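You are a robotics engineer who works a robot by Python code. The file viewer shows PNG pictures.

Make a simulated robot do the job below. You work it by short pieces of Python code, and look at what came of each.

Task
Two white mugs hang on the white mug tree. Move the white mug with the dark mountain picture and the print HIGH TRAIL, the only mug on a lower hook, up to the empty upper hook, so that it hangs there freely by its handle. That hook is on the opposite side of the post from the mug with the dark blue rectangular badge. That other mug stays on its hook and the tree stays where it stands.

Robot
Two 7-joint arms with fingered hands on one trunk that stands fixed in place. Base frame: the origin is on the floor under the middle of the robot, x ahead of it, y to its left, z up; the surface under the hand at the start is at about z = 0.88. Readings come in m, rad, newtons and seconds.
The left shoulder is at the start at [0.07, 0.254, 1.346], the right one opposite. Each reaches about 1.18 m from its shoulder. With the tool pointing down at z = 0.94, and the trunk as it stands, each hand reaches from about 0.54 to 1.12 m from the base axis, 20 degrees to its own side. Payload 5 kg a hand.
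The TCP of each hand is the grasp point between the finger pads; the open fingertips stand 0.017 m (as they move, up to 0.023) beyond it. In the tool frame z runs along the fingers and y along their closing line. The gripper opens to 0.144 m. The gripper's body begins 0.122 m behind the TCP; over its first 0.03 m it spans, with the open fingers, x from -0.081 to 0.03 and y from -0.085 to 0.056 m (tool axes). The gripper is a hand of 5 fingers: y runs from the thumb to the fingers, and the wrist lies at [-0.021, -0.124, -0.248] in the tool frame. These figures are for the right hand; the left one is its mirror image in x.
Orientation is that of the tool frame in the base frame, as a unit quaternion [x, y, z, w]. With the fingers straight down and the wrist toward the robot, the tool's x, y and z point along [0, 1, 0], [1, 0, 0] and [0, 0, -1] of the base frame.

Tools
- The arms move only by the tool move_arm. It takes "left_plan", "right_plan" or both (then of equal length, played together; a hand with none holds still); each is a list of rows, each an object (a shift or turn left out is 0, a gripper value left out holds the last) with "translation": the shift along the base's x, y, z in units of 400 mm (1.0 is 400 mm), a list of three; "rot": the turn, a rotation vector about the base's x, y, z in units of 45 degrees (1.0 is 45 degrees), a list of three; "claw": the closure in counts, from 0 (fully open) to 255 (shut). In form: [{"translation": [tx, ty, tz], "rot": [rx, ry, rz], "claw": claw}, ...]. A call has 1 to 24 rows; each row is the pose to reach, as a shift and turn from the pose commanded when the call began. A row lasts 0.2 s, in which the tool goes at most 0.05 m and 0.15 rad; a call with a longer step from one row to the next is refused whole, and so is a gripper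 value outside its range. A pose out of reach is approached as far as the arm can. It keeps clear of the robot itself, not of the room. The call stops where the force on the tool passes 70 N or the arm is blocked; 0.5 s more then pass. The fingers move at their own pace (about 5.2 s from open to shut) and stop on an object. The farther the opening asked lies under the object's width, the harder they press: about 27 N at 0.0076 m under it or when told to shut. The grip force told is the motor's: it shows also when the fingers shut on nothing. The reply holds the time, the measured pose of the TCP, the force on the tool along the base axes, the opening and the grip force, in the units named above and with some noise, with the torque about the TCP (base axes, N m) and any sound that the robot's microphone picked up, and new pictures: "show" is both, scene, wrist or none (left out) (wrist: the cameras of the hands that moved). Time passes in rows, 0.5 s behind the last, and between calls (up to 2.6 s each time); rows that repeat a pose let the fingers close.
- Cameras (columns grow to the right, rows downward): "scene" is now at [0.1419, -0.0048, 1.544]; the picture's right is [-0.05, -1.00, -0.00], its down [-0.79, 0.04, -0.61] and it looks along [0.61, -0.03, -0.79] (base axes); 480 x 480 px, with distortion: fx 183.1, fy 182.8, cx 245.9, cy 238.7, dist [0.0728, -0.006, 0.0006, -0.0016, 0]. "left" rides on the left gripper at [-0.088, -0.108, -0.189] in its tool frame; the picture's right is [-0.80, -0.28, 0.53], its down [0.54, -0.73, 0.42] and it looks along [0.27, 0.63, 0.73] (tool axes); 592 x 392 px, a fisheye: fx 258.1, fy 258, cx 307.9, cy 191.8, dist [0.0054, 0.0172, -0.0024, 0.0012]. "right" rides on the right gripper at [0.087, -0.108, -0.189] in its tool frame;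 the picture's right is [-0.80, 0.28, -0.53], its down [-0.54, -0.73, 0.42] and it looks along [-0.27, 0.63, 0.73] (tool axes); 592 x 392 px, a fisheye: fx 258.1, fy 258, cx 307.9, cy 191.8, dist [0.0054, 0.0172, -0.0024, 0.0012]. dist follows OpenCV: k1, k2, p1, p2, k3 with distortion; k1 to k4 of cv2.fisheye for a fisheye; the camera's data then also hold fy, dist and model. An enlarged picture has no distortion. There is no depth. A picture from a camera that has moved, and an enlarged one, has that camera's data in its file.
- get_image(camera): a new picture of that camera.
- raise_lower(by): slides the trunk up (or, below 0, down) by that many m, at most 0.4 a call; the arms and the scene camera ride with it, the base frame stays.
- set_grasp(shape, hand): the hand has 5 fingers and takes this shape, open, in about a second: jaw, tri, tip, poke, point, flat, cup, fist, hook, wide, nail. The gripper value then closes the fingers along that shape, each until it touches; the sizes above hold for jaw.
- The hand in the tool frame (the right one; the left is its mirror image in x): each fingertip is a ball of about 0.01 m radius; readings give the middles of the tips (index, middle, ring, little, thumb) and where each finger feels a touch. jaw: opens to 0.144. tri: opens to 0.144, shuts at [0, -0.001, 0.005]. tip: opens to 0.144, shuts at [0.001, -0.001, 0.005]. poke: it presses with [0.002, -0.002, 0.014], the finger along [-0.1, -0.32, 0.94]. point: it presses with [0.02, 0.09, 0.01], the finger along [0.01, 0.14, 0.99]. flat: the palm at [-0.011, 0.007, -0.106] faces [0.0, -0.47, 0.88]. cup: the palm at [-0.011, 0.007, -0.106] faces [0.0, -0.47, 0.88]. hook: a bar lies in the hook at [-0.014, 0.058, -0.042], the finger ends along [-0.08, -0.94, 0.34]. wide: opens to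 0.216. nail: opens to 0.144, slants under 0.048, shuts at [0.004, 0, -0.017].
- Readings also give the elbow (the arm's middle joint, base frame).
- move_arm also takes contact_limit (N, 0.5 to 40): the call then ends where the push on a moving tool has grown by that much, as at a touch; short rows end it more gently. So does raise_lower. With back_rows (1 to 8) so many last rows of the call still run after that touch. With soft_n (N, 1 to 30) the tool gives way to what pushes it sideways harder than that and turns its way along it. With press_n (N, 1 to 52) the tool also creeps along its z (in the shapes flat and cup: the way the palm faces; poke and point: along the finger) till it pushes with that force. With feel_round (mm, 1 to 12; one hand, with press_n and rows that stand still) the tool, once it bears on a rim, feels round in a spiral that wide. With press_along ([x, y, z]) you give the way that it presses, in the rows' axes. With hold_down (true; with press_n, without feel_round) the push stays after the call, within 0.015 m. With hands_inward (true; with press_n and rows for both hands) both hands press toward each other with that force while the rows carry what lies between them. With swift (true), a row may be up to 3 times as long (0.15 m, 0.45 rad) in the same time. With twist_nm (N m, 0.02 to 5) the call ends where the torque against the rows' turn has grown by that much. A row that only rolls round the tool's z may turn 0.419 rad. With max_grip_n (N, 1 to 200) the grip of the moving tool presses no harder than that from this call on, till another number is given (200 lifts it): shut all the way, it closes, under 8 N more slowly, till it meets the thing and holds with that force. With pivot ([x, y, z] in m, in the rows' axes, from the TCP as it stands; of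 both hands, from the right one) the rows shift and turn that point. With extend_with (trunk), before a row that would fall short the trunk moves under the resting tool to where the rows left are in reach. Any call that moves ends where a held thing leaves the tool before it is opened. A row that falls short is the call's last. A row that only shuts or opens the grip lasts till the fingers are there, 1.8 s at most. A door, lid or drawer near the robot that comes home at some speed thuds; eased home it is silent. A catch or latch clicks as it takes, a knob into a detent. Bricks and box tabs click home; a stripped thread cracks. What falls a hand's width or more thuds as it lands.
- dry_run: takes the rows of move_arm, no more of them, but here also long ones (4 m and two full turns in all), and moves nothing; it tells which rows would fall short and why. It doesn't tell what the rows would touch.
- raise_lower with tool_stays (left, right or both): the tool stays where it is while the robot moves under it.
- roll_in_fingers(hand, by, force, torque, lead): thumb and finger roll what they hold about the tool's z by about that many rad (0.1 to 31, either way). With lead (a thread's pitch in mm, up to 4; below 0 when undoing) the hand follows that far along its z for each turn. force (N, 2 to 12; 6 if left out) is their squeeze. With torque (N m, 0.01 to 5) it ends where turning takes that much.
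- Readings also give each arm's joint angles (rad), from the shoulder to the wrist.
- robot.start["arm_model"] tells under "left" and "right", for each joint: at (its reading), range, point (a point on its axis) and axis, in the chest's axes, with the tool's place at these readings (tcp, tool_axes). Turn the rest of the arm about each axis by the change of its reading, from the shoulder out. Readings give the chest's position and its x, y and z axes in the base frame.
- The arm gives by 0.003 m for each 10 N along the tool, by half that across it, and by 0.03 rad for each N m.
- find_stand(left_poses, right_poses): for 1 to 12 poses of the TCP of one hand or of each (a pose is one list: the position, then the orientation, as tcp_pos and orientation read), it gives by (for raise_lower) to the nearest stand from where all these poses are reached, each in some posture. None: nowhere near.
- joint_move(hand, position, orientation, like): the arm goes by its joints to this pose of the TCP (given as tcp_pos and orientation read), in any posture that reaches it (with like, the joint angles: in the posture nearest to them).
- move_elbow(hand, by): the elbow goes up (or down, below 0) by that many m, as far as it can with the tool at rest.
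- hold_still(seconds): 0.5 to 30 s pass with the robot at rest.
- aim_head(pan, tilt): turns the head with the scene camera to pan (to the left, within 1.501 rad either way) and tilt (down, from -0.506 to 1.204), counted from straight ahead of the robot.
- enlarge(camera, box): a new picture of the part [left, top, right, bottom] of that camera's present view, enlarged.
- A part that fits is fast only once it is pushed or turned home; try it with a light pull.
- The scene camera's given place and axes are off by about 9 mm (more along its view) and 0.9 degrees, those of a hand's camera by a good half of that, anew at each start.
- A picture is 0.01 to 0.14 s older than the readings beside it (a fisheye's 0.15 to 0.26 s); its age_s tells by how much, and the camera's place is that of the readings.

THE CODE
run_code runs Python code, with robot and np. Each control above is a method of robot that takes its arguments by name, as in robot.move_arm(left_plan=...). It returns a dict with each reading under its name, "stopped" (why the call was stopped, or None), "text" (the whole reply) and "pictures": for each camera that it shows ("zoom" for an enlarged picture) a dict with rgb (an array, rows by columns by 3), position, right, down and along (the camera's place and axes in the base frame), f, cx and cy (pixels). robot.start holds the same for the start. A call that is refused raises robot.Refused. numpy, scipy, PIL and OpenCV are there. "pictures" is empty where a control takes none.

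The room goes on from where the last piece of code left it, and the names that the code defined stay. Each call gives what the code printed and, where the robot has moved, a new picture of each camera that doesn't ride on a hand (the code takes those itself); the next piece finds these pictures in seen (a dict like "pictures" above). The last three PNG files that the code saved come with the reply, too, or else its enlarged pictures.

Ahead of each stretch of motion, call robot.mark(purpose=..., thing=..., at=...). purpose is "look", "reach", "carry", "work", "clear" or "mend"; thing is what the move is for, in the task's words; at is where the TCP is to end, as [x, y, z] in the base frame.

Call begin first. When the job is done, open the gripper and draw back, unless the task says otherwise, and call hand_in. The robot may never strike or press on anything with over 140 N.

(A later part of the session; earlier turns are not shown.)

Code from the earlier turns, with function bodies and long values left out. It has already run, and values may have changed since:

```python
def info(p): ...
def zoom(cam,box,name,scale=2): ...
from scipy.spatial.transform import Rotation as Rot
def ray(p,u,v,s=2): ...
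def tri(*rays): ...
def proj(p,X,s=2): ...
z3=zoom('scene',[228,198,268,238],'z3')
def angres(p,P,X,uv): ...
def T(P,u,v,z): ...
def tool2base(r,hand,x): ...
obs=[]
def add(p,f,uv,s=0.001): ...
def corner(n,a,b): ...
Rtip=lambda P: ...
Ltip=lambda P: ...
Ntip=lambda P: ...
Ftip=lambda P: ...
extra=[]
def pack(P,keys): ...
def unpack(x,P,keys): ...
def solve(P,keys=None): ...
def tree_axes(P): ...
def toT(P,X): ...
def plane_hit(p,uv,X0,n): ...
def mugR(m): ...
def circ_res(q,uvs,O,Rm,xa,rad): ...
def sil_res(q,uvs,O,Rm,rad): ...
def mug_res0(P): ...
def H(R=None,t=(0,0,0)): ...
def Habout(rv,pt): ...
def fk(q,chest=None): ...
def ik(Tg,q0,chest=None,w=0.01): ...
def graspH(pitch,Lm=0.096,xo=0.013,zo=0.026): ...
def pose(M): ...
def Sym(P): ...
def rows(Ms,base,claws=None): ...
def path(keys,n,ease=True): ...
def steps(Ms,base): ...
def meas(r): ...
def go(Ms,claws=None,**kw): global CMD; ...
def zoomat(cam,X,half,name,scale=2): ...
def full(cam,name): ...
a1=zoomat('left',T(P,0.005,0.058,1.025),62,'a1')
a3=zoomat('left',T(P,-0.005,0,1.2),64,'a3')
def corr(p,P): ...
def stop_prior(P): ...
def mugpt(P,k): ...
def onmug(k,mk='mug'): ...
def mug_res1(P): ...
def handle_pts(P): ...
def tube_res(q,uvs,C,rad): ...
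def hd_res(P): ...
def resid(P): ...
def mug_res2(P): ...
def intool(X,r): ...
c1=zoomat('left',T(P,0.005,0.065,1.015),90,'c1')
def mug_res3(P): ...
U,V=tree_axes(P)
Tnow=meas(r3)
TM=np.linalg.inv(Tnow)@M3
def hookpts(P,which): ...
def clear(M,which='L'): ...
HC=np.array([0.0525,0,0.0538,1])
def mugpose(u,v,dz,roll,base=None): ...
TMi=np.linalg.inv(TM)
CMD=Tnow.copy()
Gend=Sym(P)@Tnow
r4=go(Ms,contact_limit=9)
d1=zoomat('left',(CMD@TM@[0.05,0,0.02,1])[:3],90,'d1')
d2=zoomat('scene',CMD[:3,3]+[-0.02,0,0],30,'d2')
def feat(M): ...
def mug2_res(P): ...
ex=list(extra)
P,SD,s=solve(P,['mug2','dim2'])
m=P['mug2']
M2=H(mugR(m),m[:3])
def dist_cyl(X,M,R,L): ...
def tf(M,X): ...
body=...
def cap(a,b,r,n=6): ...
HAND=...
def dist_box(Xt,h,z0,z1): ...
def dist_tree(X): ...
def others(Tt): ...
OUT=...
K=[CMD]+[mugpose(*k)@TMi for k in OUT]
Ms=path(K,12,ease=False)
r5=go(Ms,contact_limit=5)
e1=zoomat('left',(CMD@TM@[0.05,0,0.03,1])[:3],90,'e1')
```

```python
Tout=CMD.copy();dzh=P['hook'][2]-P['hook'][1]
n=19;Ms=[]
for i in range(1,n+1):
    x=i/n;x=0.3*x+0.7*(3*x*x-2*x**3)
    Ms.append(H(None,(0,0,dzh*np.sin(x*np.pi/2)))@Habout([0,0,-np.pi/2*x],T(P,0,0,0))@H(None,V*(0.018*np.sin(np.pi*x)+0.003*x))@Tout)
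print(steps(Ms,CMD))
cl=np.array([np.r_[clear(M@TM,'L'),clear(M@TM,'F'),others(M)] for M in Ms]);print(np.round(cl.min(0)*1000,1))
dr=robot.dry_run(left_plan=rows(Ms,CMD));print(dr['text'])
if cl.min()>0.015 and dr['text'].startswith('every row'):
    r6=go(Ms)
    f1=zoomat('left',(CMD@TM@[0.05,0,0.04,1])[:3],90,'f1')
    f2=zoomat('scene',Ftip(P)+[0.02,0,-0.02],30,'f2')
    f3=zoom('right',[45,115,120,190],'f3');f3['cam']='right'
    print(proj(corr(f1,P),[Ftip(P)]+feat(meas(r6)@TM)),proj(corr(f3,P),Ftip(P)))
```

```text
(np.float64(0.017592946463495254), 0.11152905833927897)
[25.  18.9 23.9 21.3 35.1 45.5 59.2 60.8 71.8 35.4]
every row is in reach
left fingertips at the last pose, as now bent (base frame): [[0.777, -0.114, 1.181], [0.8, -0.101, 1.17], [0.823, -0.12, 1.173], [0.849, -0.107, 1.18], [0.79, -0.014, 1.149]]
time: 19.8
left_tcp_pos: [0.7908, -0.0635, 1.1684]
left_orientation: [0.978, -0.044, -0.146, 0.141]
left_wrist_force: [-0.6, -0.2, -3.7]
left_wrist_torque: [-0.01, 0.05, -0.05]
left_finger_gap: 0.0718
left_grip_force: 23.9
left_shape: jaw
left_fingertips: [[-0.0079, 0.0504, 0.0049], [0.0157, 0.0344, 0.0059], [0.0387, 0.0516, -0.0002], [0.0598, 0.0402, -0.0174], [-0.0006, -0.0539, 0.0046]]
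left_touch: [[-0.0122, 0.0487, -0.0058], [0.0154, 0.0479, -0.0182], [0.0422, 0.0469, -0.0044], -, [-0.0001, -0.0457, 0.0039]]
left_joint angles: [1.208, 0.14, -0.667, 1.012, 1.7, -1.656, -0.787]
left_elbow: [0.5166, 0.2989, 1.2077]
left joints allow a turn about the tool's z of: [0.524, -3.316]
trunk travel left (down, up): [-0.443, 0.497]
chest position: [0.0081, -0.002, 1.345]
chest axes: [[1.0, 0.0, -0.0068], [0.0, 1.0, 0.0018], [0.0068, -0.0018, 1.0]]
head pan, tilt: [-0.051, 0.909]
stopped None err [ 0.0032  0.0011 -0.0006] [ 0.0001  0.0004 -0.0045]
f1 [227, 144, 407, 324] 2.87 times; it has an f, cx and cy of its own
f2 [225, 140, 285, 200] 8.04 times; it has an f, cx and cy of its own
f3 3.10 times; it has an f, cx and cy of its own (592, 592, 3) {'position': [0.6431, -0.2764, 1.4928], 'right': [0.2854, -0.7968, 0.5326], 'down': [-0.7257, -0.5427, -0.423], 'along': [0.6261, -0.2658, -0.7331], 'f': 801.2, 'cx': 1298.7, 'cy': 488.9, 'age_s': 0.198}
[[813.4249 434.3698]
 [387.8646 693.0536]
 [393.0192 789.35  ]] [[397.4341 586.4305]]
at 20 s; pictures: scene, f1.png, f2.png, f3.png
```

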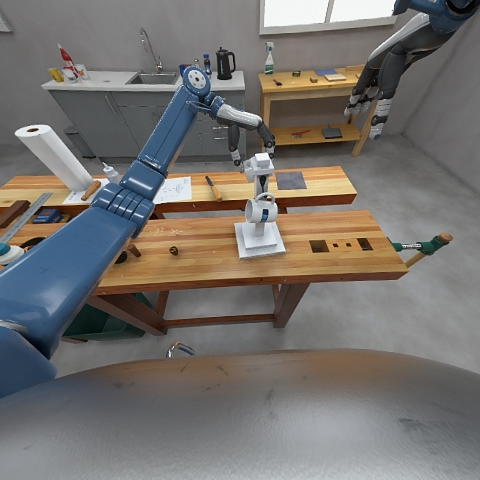

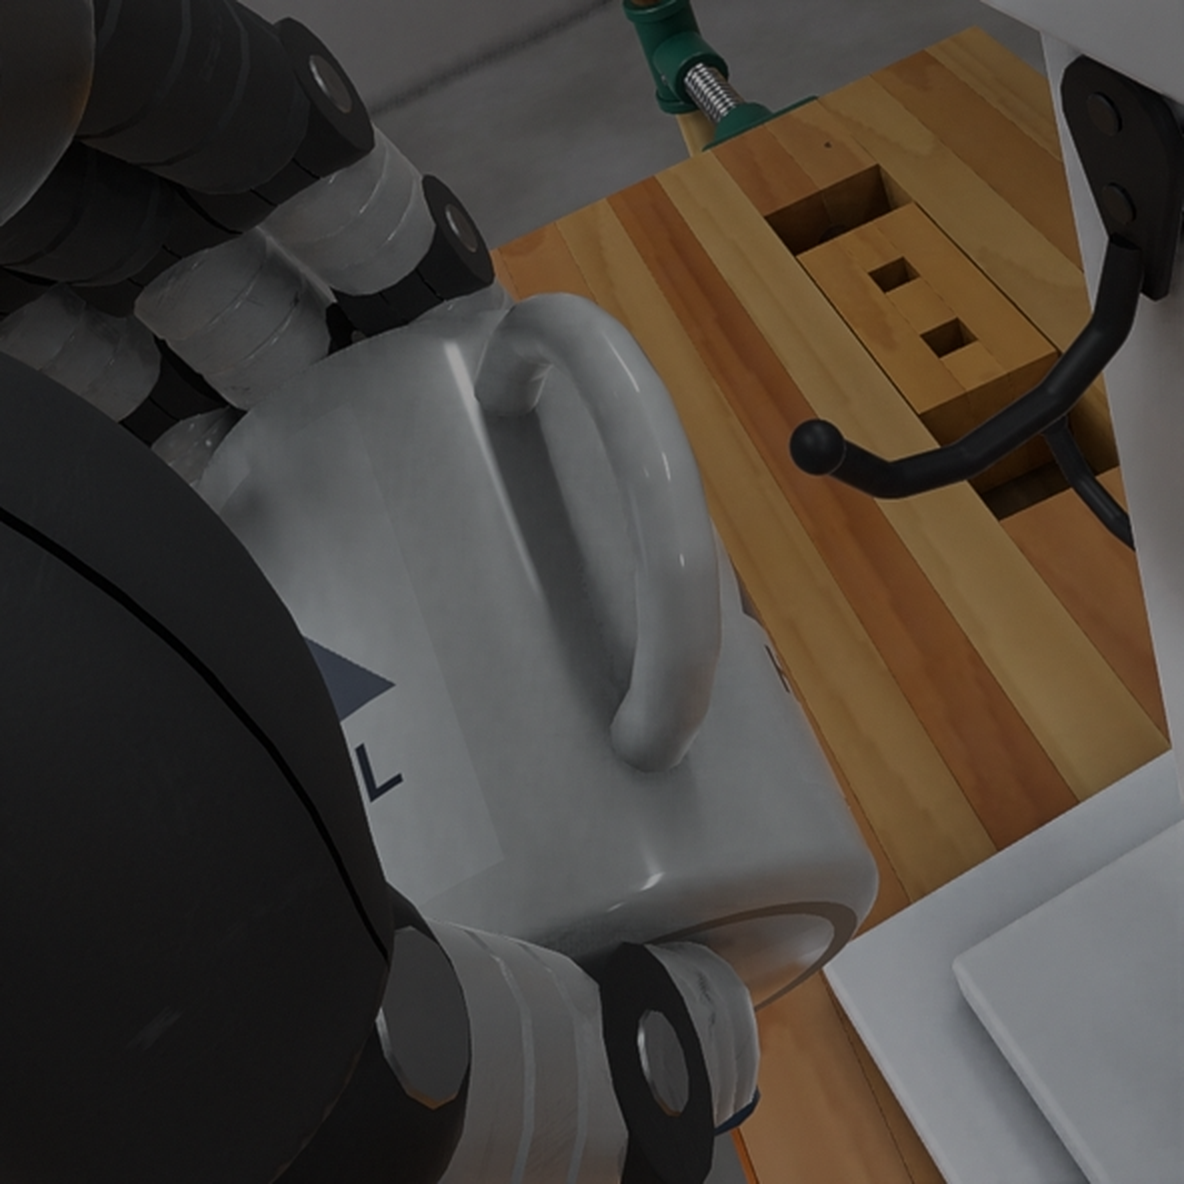

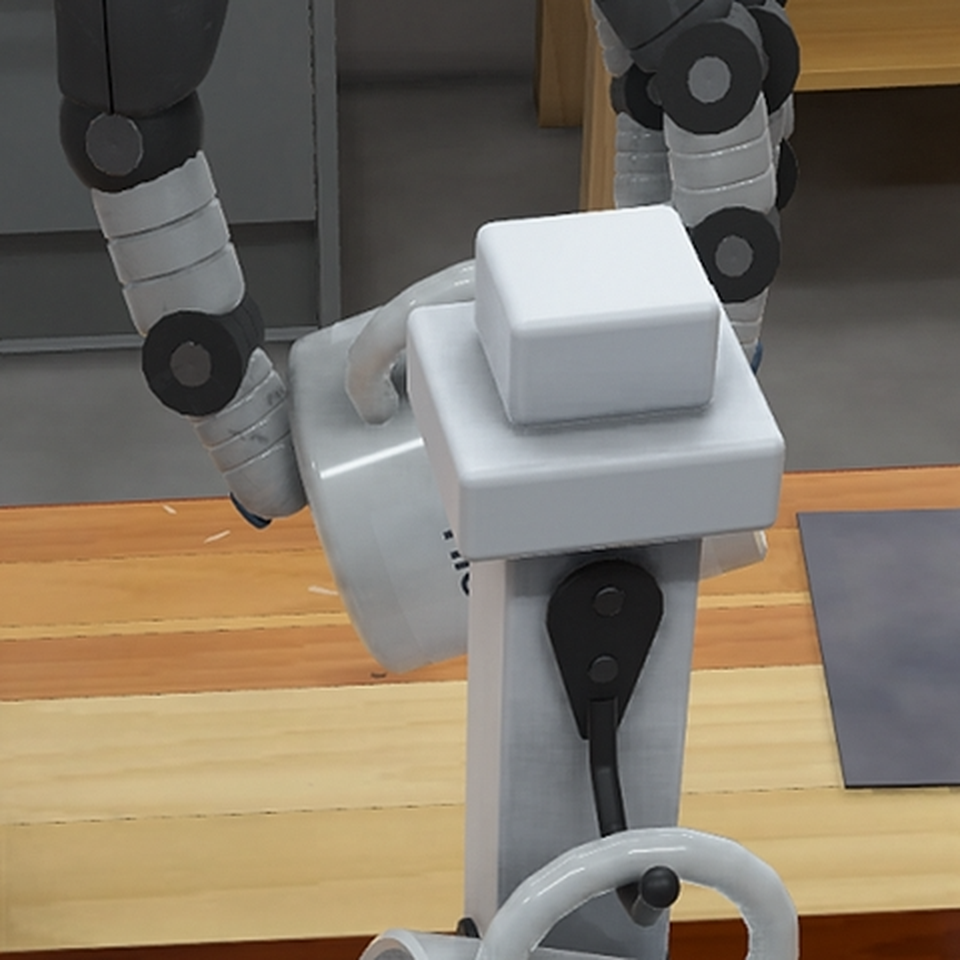

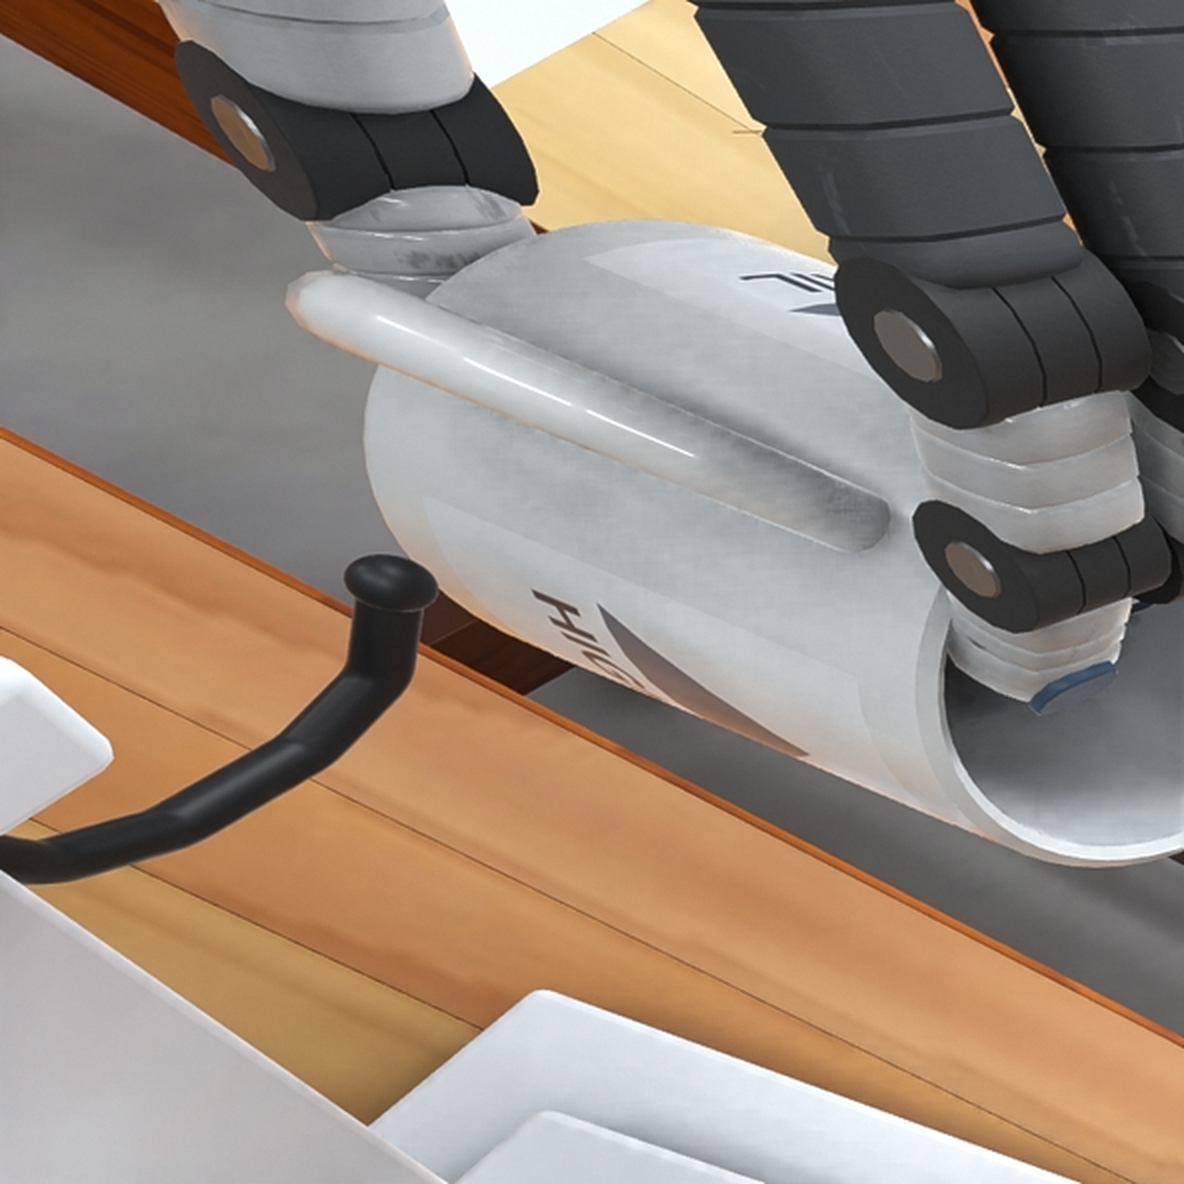

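```python
f1['stop']='st6';f2['stop']='st6s';f3['stop']='st6r';e1['stop']='st5'
for k in ['st5','st6','st6s','st6r']: P[k]=np.zeros(6)
M6p=meas(r6)@TM
P['mug6']=np.r_[M6p[:3,3],Rot.from_matrix(M6p[:3,:3]).as_euler('ZYX')]
add(e1,Ltip,(796,404));add(e1,corner('b2',1,1),(865,703),.002)
add(f1,Ftip,(817,447));add(f3,Ftip,(391,583));add(f2,Ntip,(659,887))
add(f1,corner('b2',1,1),(957,962),.002);add(f3,corner('b1',1,1),(541,991),.0015);add(f3,corner('b2',1,1),(548,1113),.0015)
add(f2,lambda P:P['f_scr1'],(609,601));add(f2,lambda P:P['f_scr2'],(604,669));add(f2,lambda P:np.r_[P['f_gFL'],P['zt'][0]+.001],(797,513))
def opp(k):
    def f(P):
        a=toT(P,P[k]);return T(P,-a[0],-a[1],a[2])
    return f
add(f1,opp('f_scr1'),(1103,115),.003);add(f1,opp('f_scr2'),(1117,204),.003)
add(f1,onmug('m_c','mug6'),(395,685));add(f1,onmug('m_L','mug6'),(403,780));add(f3,onmug('m_c','mug6'),(787,311));add(f3,onmug('m_L','mug6'),(738,274))
for n_,o in {'f_j1':[(f1,(661,1062)),(f2,(191,364)),(f3,(241,133))],'f_j2':[(f1,(461,227)),(f2,(733,256)),(f3,(971,570))],'f_j3':[(f1,(333,84)),(f2,(708,79)),(f3,(907,346))]}.items():
    P[n_]=tri(*[ray(corr(p,P),*uv) for p,uv in o])[0]
    for p,uv in o: add(p,(lambda n_:lambda P:P[n_])(n_),uv,.002)
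def mug_res6(P):
    m=P['mug6'];O=m[:3];Rm=mugR(m);R,Lm,Ri,Rf=P['dim'];q=corr(f1,P);q2=corr(f2,P);q3=corr(f3,P)
    C=O+Rm.apply(handle_pts(P));rt=P['hd'][4]
    r=[circ_res(q,[(215,455),(250,410),(320,362),(390,331)],O,Rm,Lm-0.0007,R),
       circ_res(q,[(700,923),(760,907),(820,901),(858,922),(830,961)],O,Rm,0,Rf),
       sil_res(q,[(740,585),(810,735),(860,840)],O,Rm,R),
       tube_res(q,[(560,292),(620,322),(665,385),(698,470),(717,560),(720,650),(598,410),(622,480),(637,570),(637,650)],C,rt),
       tube_res(q3,[(350,354),(450,393),(600,448),(400,289),(550,355),(700,421)],C,rt),
       tube_res(q2,[(347,370),(365,325),(400,293),(450,266)],C,rt),
       sil_res(q2,[(420,667),(455,657),(720,573),(750,564),(330,324)],O,Rm,R),
       sil_res(q3,[(540,646),(700,719),(900,808),(780,243)],O,Rm,R),
       circ_res(q3,[(945,700),(965,775),(1030,831),(1110,846)],O,Rm,Lm,Ri)]
    return np.concatenate(r)/0.002
extra.append(mug_res6)
keys=[k for k in P if k not in('mug2','dim2')]
P,SD,s=solve(P,keys)
for k in ['tree','hook','hd','mug6','st6','st6s','st6r']: print(k,P[k],SD[k])
print(np.round(mug_res6(P),1));print(np.round(s.fun[:2*len(obs)].reshape(-1,2)[-26:],1).tolist())
U,V=tree_axes(P)
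M6=H(mugR(P['mug6']),P['mug6'][:3])
print('hole centre seen',toT(P,(M6@HC)[:3]),'by arm',toT(P,(M6p@HC)[:3]),'cmd',toT(P,(CMD@TM@HC)[:3]))
print('rot diff',np.degrees(Rot.from_matrix(M6[:3,:3]@M6p[:3,:3].T).as_rotvec()))
```

```text
tree [ 0.6658 -0.0705  0.1158] [0.0009 0.0007 0.0027]
hook [0.0741 1.0804 1.1815] [0.0003 0.0013 0.0012]
hd [0.0507 0.0291 0.0322 0.8244 0.0049] [0.0003 0.0003 0.0004 0.0435 0.0001]
mug6 [ 0.797  -0.0265  1.1326 -1.5881 -0.3211  0.5213] [0.0011 0.0009 0.0013 0.0064 0.0074 0.0047]
st6 [-0.0004 -0.0007 -0.0001 -0.002   0.0023 -0.0016] [0.0009 0.0008 0.0008 0.0023 0.0023 0.0021]
st6s [-0.0001  0.     -0.0002  0.0002 -0.0002  0.0002] [0.0007 0.0007 0.001  0.0011 0.0012 0.0018]
st6r [ 0.0005  0.0001  0.0002 -0.0003 -0.0001 -0.0005] [0.0008 0.0007 0.0008 0.0017 0.0014 0.0016]
[-0.1 -0.5  0.  -0.1 -0.1 -0.5 -0.5 -1.  -0.7 -0.6 -1.1 -1.2  0.8 -0.2
 -0.4 -0.6 -0.3  0.2 -2.  -1.1 -0.1  0.1  0.4 -0.2 -1.5  0.4  0.2 -0.
 -0.2 -0.1 -0.1  0.1 -0.2  0.   0.1  0.2 -0.3 -0.5  0.4  1.  -0.8  0.
  0.5  0.3 -0. ]
[[-0.6, 0.0], [1.3, 0.1], [0.9, 0.7], [-0.2, -0.4], [0.3, -0.3], [-84.0, -108.2], [0.3, -0.5], [0.7, -0.3], [0.0, -0.0], [-0.2, -0.0], [0.1, -0.1], [0.3, -0.1], [0.3, -0.1], [-0.7, 0.6], [0.4, 0.1], [0.1, 0.7], [0.0, -0.3], [-0.3, 0.0], [0.0, 0.0], [-0.5, 0.4], [-0.2, -0.1], [-0.4, 0.3], [-0.0, 0.2], [0.0, -0.1], [-0.4, 0.2], [0.2, -0.0]]
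hole centre seen [ 0.1042 -0.0026  1.1934] by arm [ 0.1057 -0.0017  1.192 ] cmd [ 0.1024 -0.0025  1.1925]
rot diff [-0.6511  0.3239 -0.1073]
at 20 s; pictures: none, as the robot has not moved
```

```python
i=[j for j,o in enumerate(obs) if o[0] is f1 and o[2]==(957,962)][0];obs[i]=(f1,corner('b2',1,-1),(957,962),.002)
P,SD,s=solve(P,keys);U,V=tree_axes(P)
print(np.abs(s.fun).max())
M6=H(mugR(P['mug6']),P['mug6'][:3]);M3=H(mugR(P['mug3']),P['mug3'][:3]);Mh=H(mugR(P['mug']),P['mug'][:3])
print('hole centre seen',toT(P,(M6@HC)[:3]),'hanging',toT(P,(Mh@HC)[:3]))
CMD=M6@TMi
Sy=Sym(P)
IN=[(0.001,0.086,0.0045,25),(0.001,0.076,-0.001,25),(0.001,0.070,-0.0058,24),(0.001,0.0645,-0.011,20),(0.0,0.060,-0.0152,13),(-0.003,0.0570,-0.022,4)]
Ms=path([CMD]+[Sy@mugpose(*k)@TMi for k in IN],18,ease=False)
cl=np.array([np.r_[clear(M@TM,'F'),others(M)] for M in Ms]);print(np.round(cl.min(0)*1000,1),np.round(cl[-1]*1000,1),steps(Ms,CMD))
dr=robot.dry_run(left_plan=rows(Ms,CMD));print(dr['text'])
if cl.min()>0.003 and dr['text'].startswith('every row'):
    r7=go(Ms,contact_limit=4)
    g1=zoomat('left',(CMD@TM@[0.05,0,0.04,1])[:3],90,'g1')
    g2=zoomat('scene',Ftip(P)+[0.0,0,-0.04],30,'g2')
    g3=zoom('right',[35,135,110,210],'g3');g3['cam']='right'
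    print(proj(corr(g1,P),[Ftip(P)]+feat(meas(r7)@TM)),proj(corr(g3,P),Ftip(P)))
```

```text
37.9066693446305
hole centre seen [ 0.1043 -0.0029  1.1934] hanging [-0.0032  0.057   1.0536]
[ 5.2  6.5 75.4 40.2 71.7  4.6 32.2 31.9] [ 5.2 13.5 75.4 40.2 71.7  4.6 32.2 31.9] (np.float64(0.008895256438337816), 0.02686353805140651)
every row is in reach
left fingertips at the last pose, as now bent (base frame): [[0.725, -0.113, 1.146], [0.743, -0.103, 1.127], [0.766, -0.12, 1.123], [0.792, -0.108, 1.12], [0.725, -0.016, 1.109]]
time: 24.4
left_tcp_pos: [0.7331, -0.0646, 1.1285]
left_orientation: [0.934, -0.02, -0.319, 0.16]
left_wrist_force: [-0.3, -0.4, -3.7]
left_wrist_torque: [-0.01, 0.0, 0.03]
left_finger_gap: 0.0718
left_grip_force: 23.4
left_shape: jaw
left_fingertips: [[-0.0079, 0.0504, 0.0049], [0.0157, 0.0344, 0.0059], [0.0387, 0.0516, -0.0002], [0.0598, 0.0402, -0.0174], [-0.0006, -0.0539, 0.0046]]
left_touch: [[-0.0124, 0.0489, -0.006], [0.015, 0.0479, -0.0179], [0.0433, 0.047, -0.0047], -, [-0.0001, -0.0455, 0.0038]]
left_joint angles: [1.119, 0.152, -0.71, 0.986, 1.897, -1.698, -0.606]
left_elbow: [0.5003, 0.3016, 1.1671]
left joints allow a turn about the tool's z of: [0.524, -2.967]
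trunk travel left (down, up): [-0.443, 0.497]
chest position: [0.0081, -0.0021, 1.345]
chest axes: [[1.0, 0.0, -0.0068], [0.0, 1.0, 0.0019], [0.0068, -0.0019, 1.0]]
head pan, tilt: [-0.051, 0.909]
stopped None err [ 0.0006  0.0011 -0.0021] [ 0.0164 -0.0041 -0.0045]
g1 [225, 145, 405, 325] 2.87 times; it has an f, cx and cy of its own
g2 [226, 148, 286, 208] 8.04 times; it has an f, cx and cy of its own
g3 2.99 times; it has an f, cx and cy of its own (592, 592, 3) {'position': [0.6432, -0.2767, 1.4926], 'right': [0.2855, -0.7967, 0.5326], 'down': [-0.7257, -0.5428, -0.4229], 'along': [0.626, -0.2657, -0.7332], 'f': 772.7, 'cx': 1328.1, 'cy': 390.8, 'age_s': 0.179}
[[471.5245 348.8261]
 [406.2909 690.31  ]
 [412.2584 786.7774]] [[530.8946 402.3771]]
at 24 s; pictures: scene, g1.png, g2.png, g3.png
```

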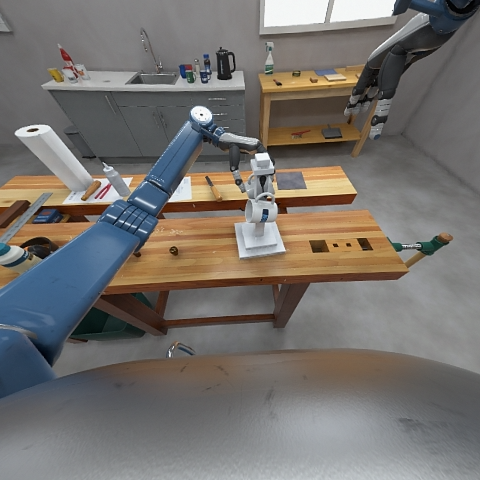

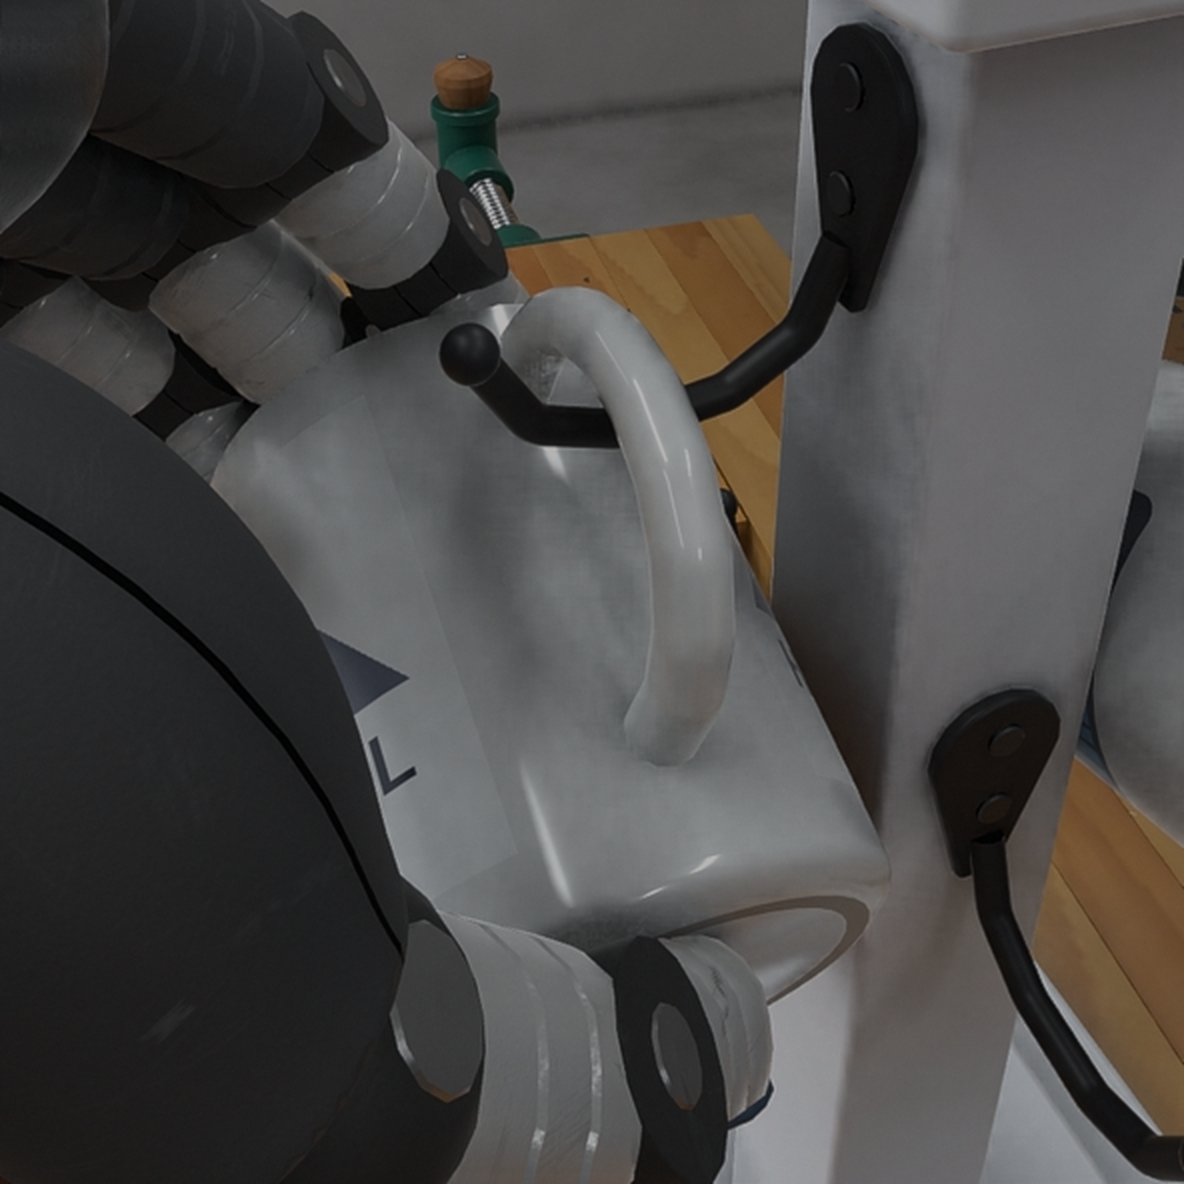

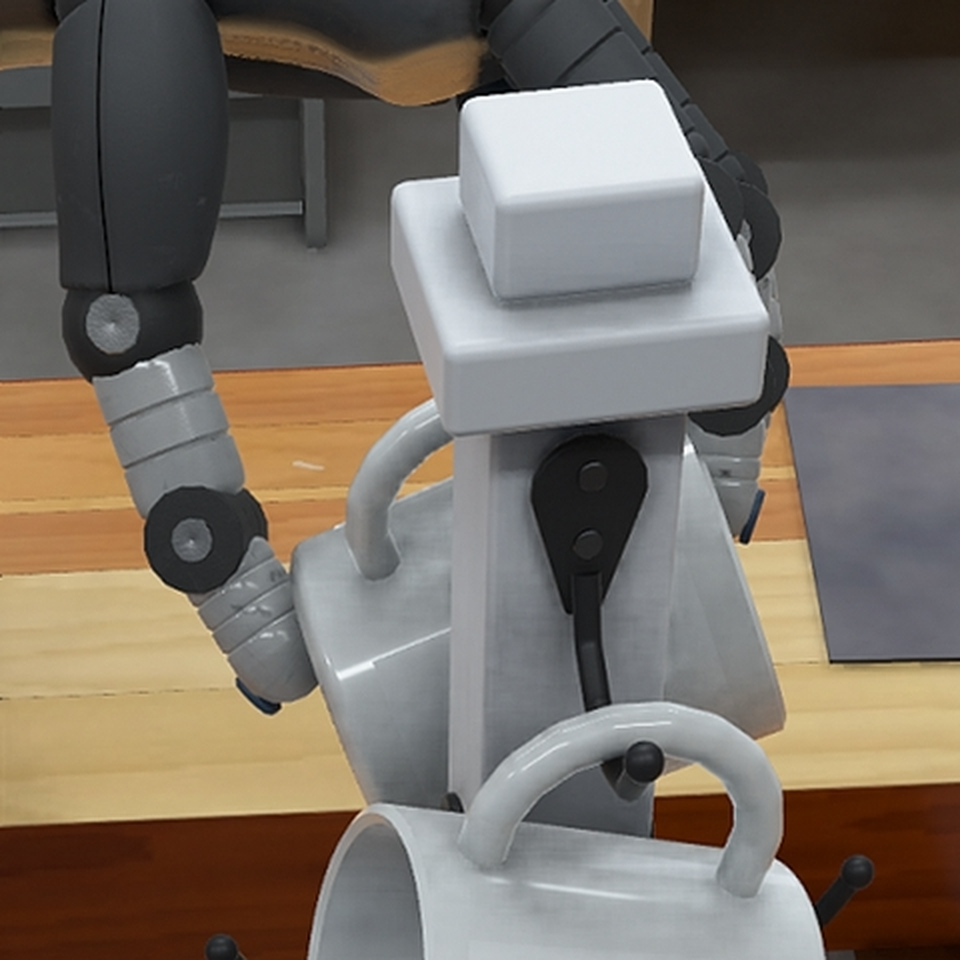

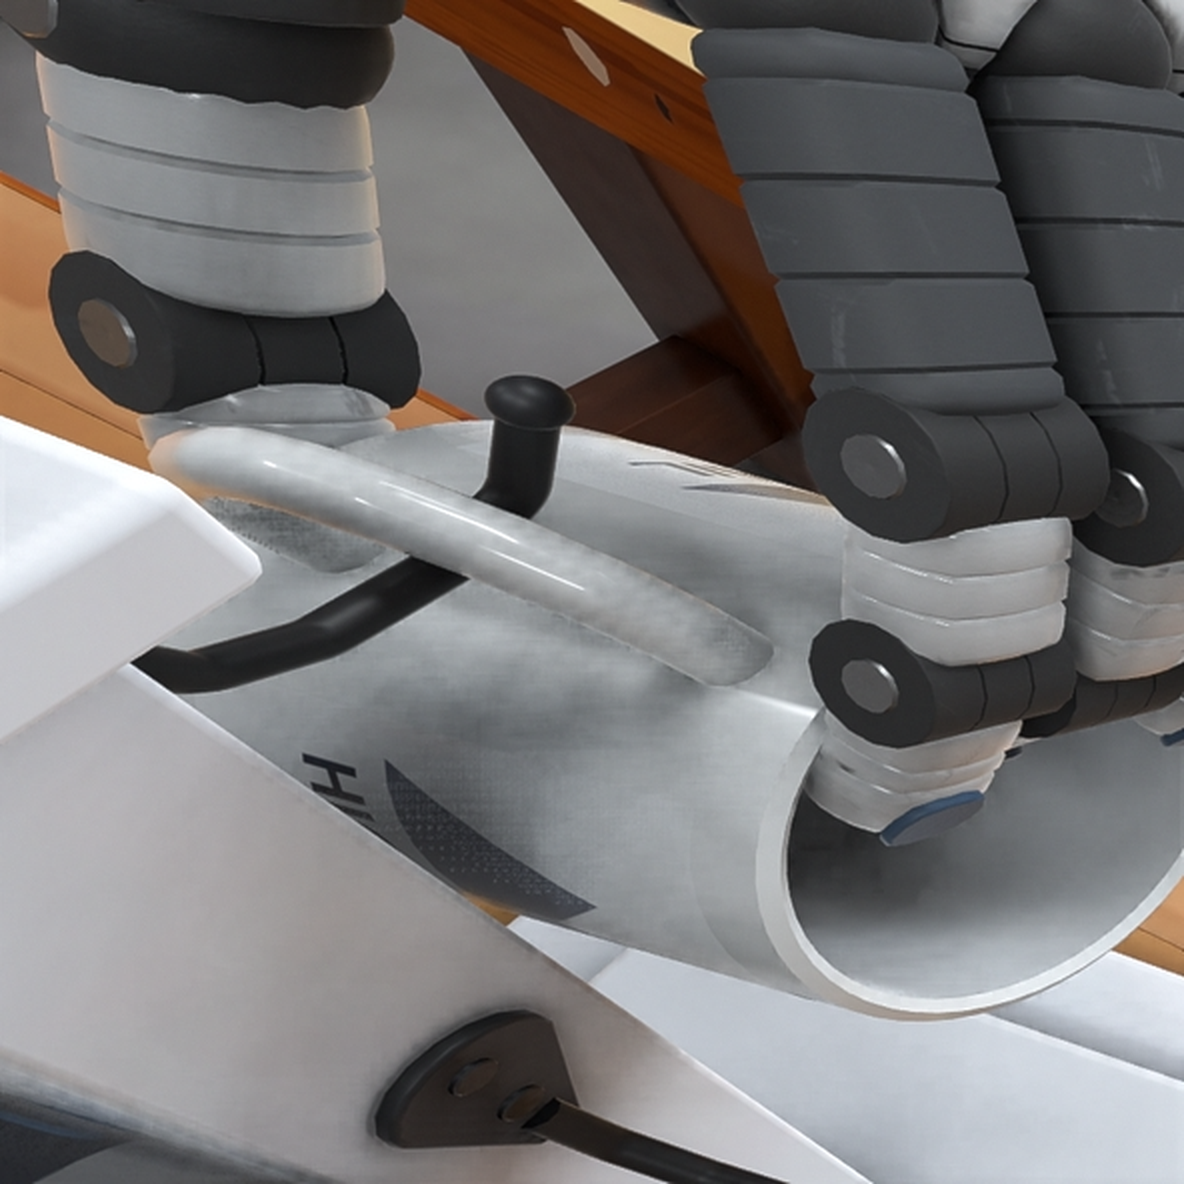

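```python
Ms=path([CMD,Sy@mugpose(-0.003,0.0563,-0.028,2)@TMi],5,ease=False)
r8=go(Ms,contact_limit=2.5)
h1=zoomat('left',(CMD@TM@[0.05,0,0.05,1])[:3],55,'h1')
print(clear(CMD@TM,'F'))
```

```text
time: 26.2
left_tcp_pos: [0.7305, -0.0661, 1.1247]
left_orientation: [0.928, -0.018, -0.334, 0.167]
left_wrist_force: [-0.3, -0.2, -3.1]
left_wrist_torque: [0.0, -0.01, 0.01]
left_finger_gap: 0.0675
left_grip_force: 23.9
left_shape: jaw
left_fingertips: [[-0.008, 0.0487, 0.0048], [0.016, 0.0319, 0.0052], [0.0393, 0.0514, 0.0], [0.0598, 0.0402, -0.0174], [0.0018, -0.0509, 0.0042]]
left_touch: [[-0.0123, 0.0511, -0.0123], [0.016, 0.0494, -0.0259], [0.0465, 0.0509, -0.0077], -, [0.0011, -0.0432, 0.0023]]
left_joint angles: [1.129, 0.171, -0.773, 0.97, 1.974, -1.667, -0.611]
left_elbow: [0.5028, 0.3096, 1.1683]
left joints allow a turn about the tool's z of: [0.524, -2.967]
trunk travel left (down, up): [-0.443, 0.497]
chest position: [0.008, -0.002, 1.3447]
chest axes: [[1.0, 0.0, -0.0067], [0.0, 1.0, 0.0019], [0.0067, -0.0019, 1.0]]
head pan, tilt: [-0.051, 0.909]
stopped in row 5 (left hand): the force on the tool changed by as much as was asked; the commanded pose now lies on the row's line, as far along as the tool got
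stopped stopped in row 5 (left hand): the force on the tool changed by as much as was asked; the commanded pose now lies on the row's line, as far along as the tool got err [-0.0003 -0.0002  0.0004] [ 0.0073 -0.006  -0.0017]
h1 [263, 173, 373, 283] 5.07 times; it has an f, cx and cy of its own
(np.float64(0.00024395380267728303), np.float64(0.018703652774711137))
at 26 s; pictures: scene, h1.png
```

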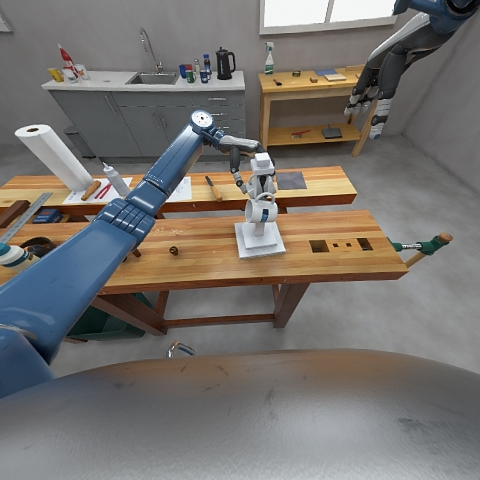

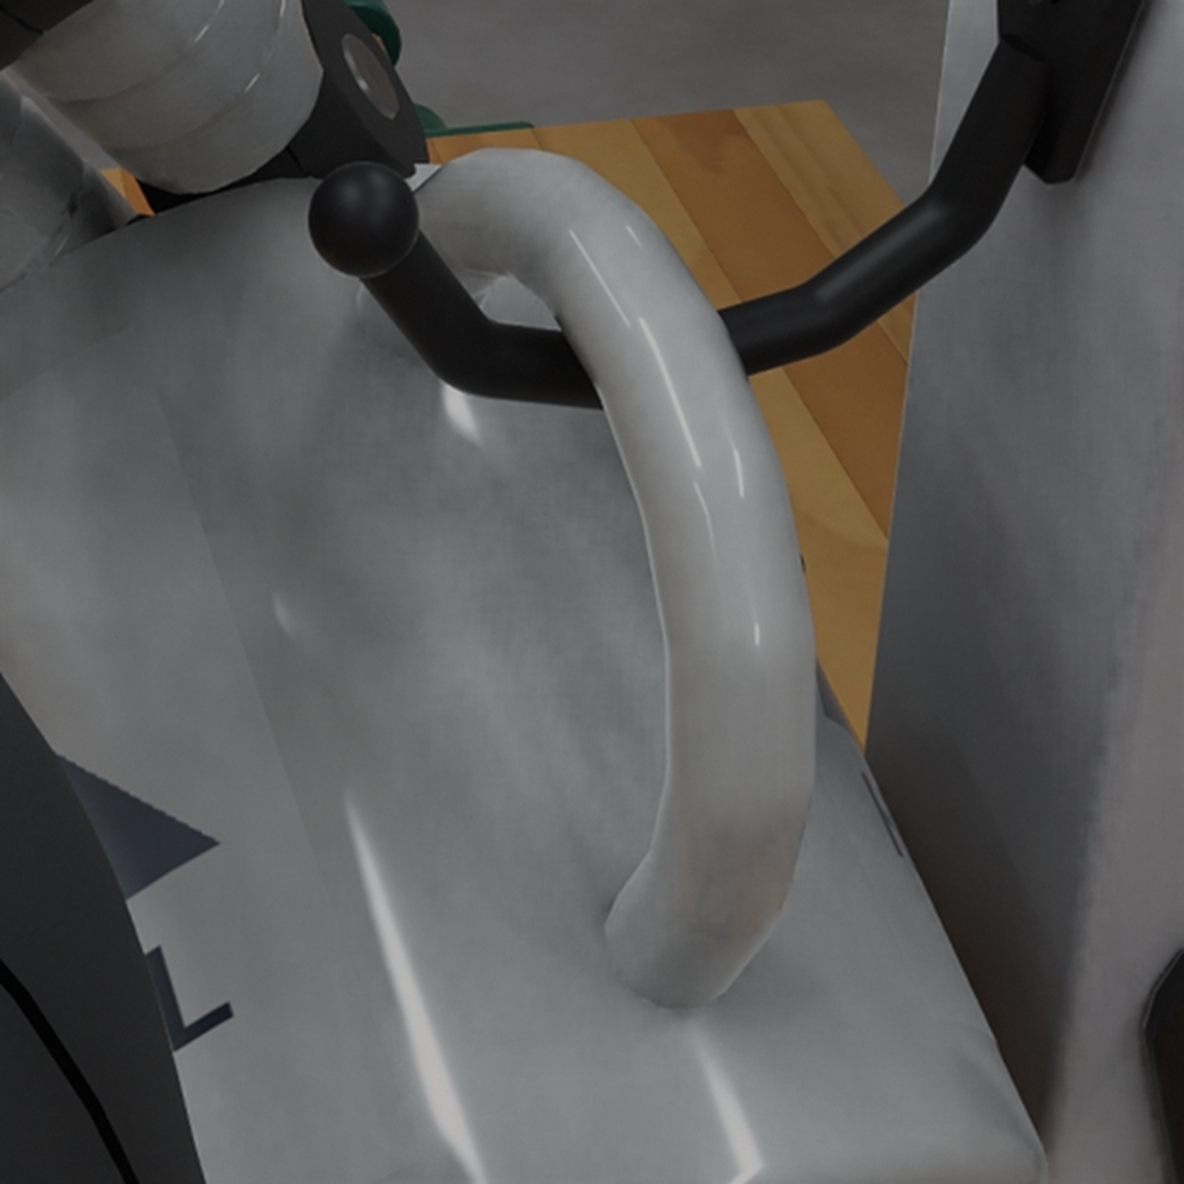

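```python
h2=zoomat('scene',Ftip(P)+[0.0,0,-0.04],30,'h2')
h3=zoom('right',[35,135,110,210],'h3');h3['cam']='right'
h4=zoomat('left',(CMD@TM@[0.05,0,0.04,1])[:3],90,'h4')
```

```text
h2 [226, 148, 286, 208] 8.04 times; it has an f, cx and cy of its own
h3 2.99 times; it has an f, cx and cy of its own (592, 592, 3) {'position': [0.6431, -0.2766, 1.4928], 'right': [0.2856, -0.7968, 0.5325], 'down': [-0.7257, -0.5427, -0.423], 'along': [0.626, -0.2656, -0.7333], 'f': 772.7, 'cx': 1328.1, 'cy': 390.8, 'age_s': 0.189}
h4 [225, 145, 405, 325] 2.87 times; it has an f, cx and cy of its own
at 26 s; pictures: h2.png, h3.png, h4.png
```

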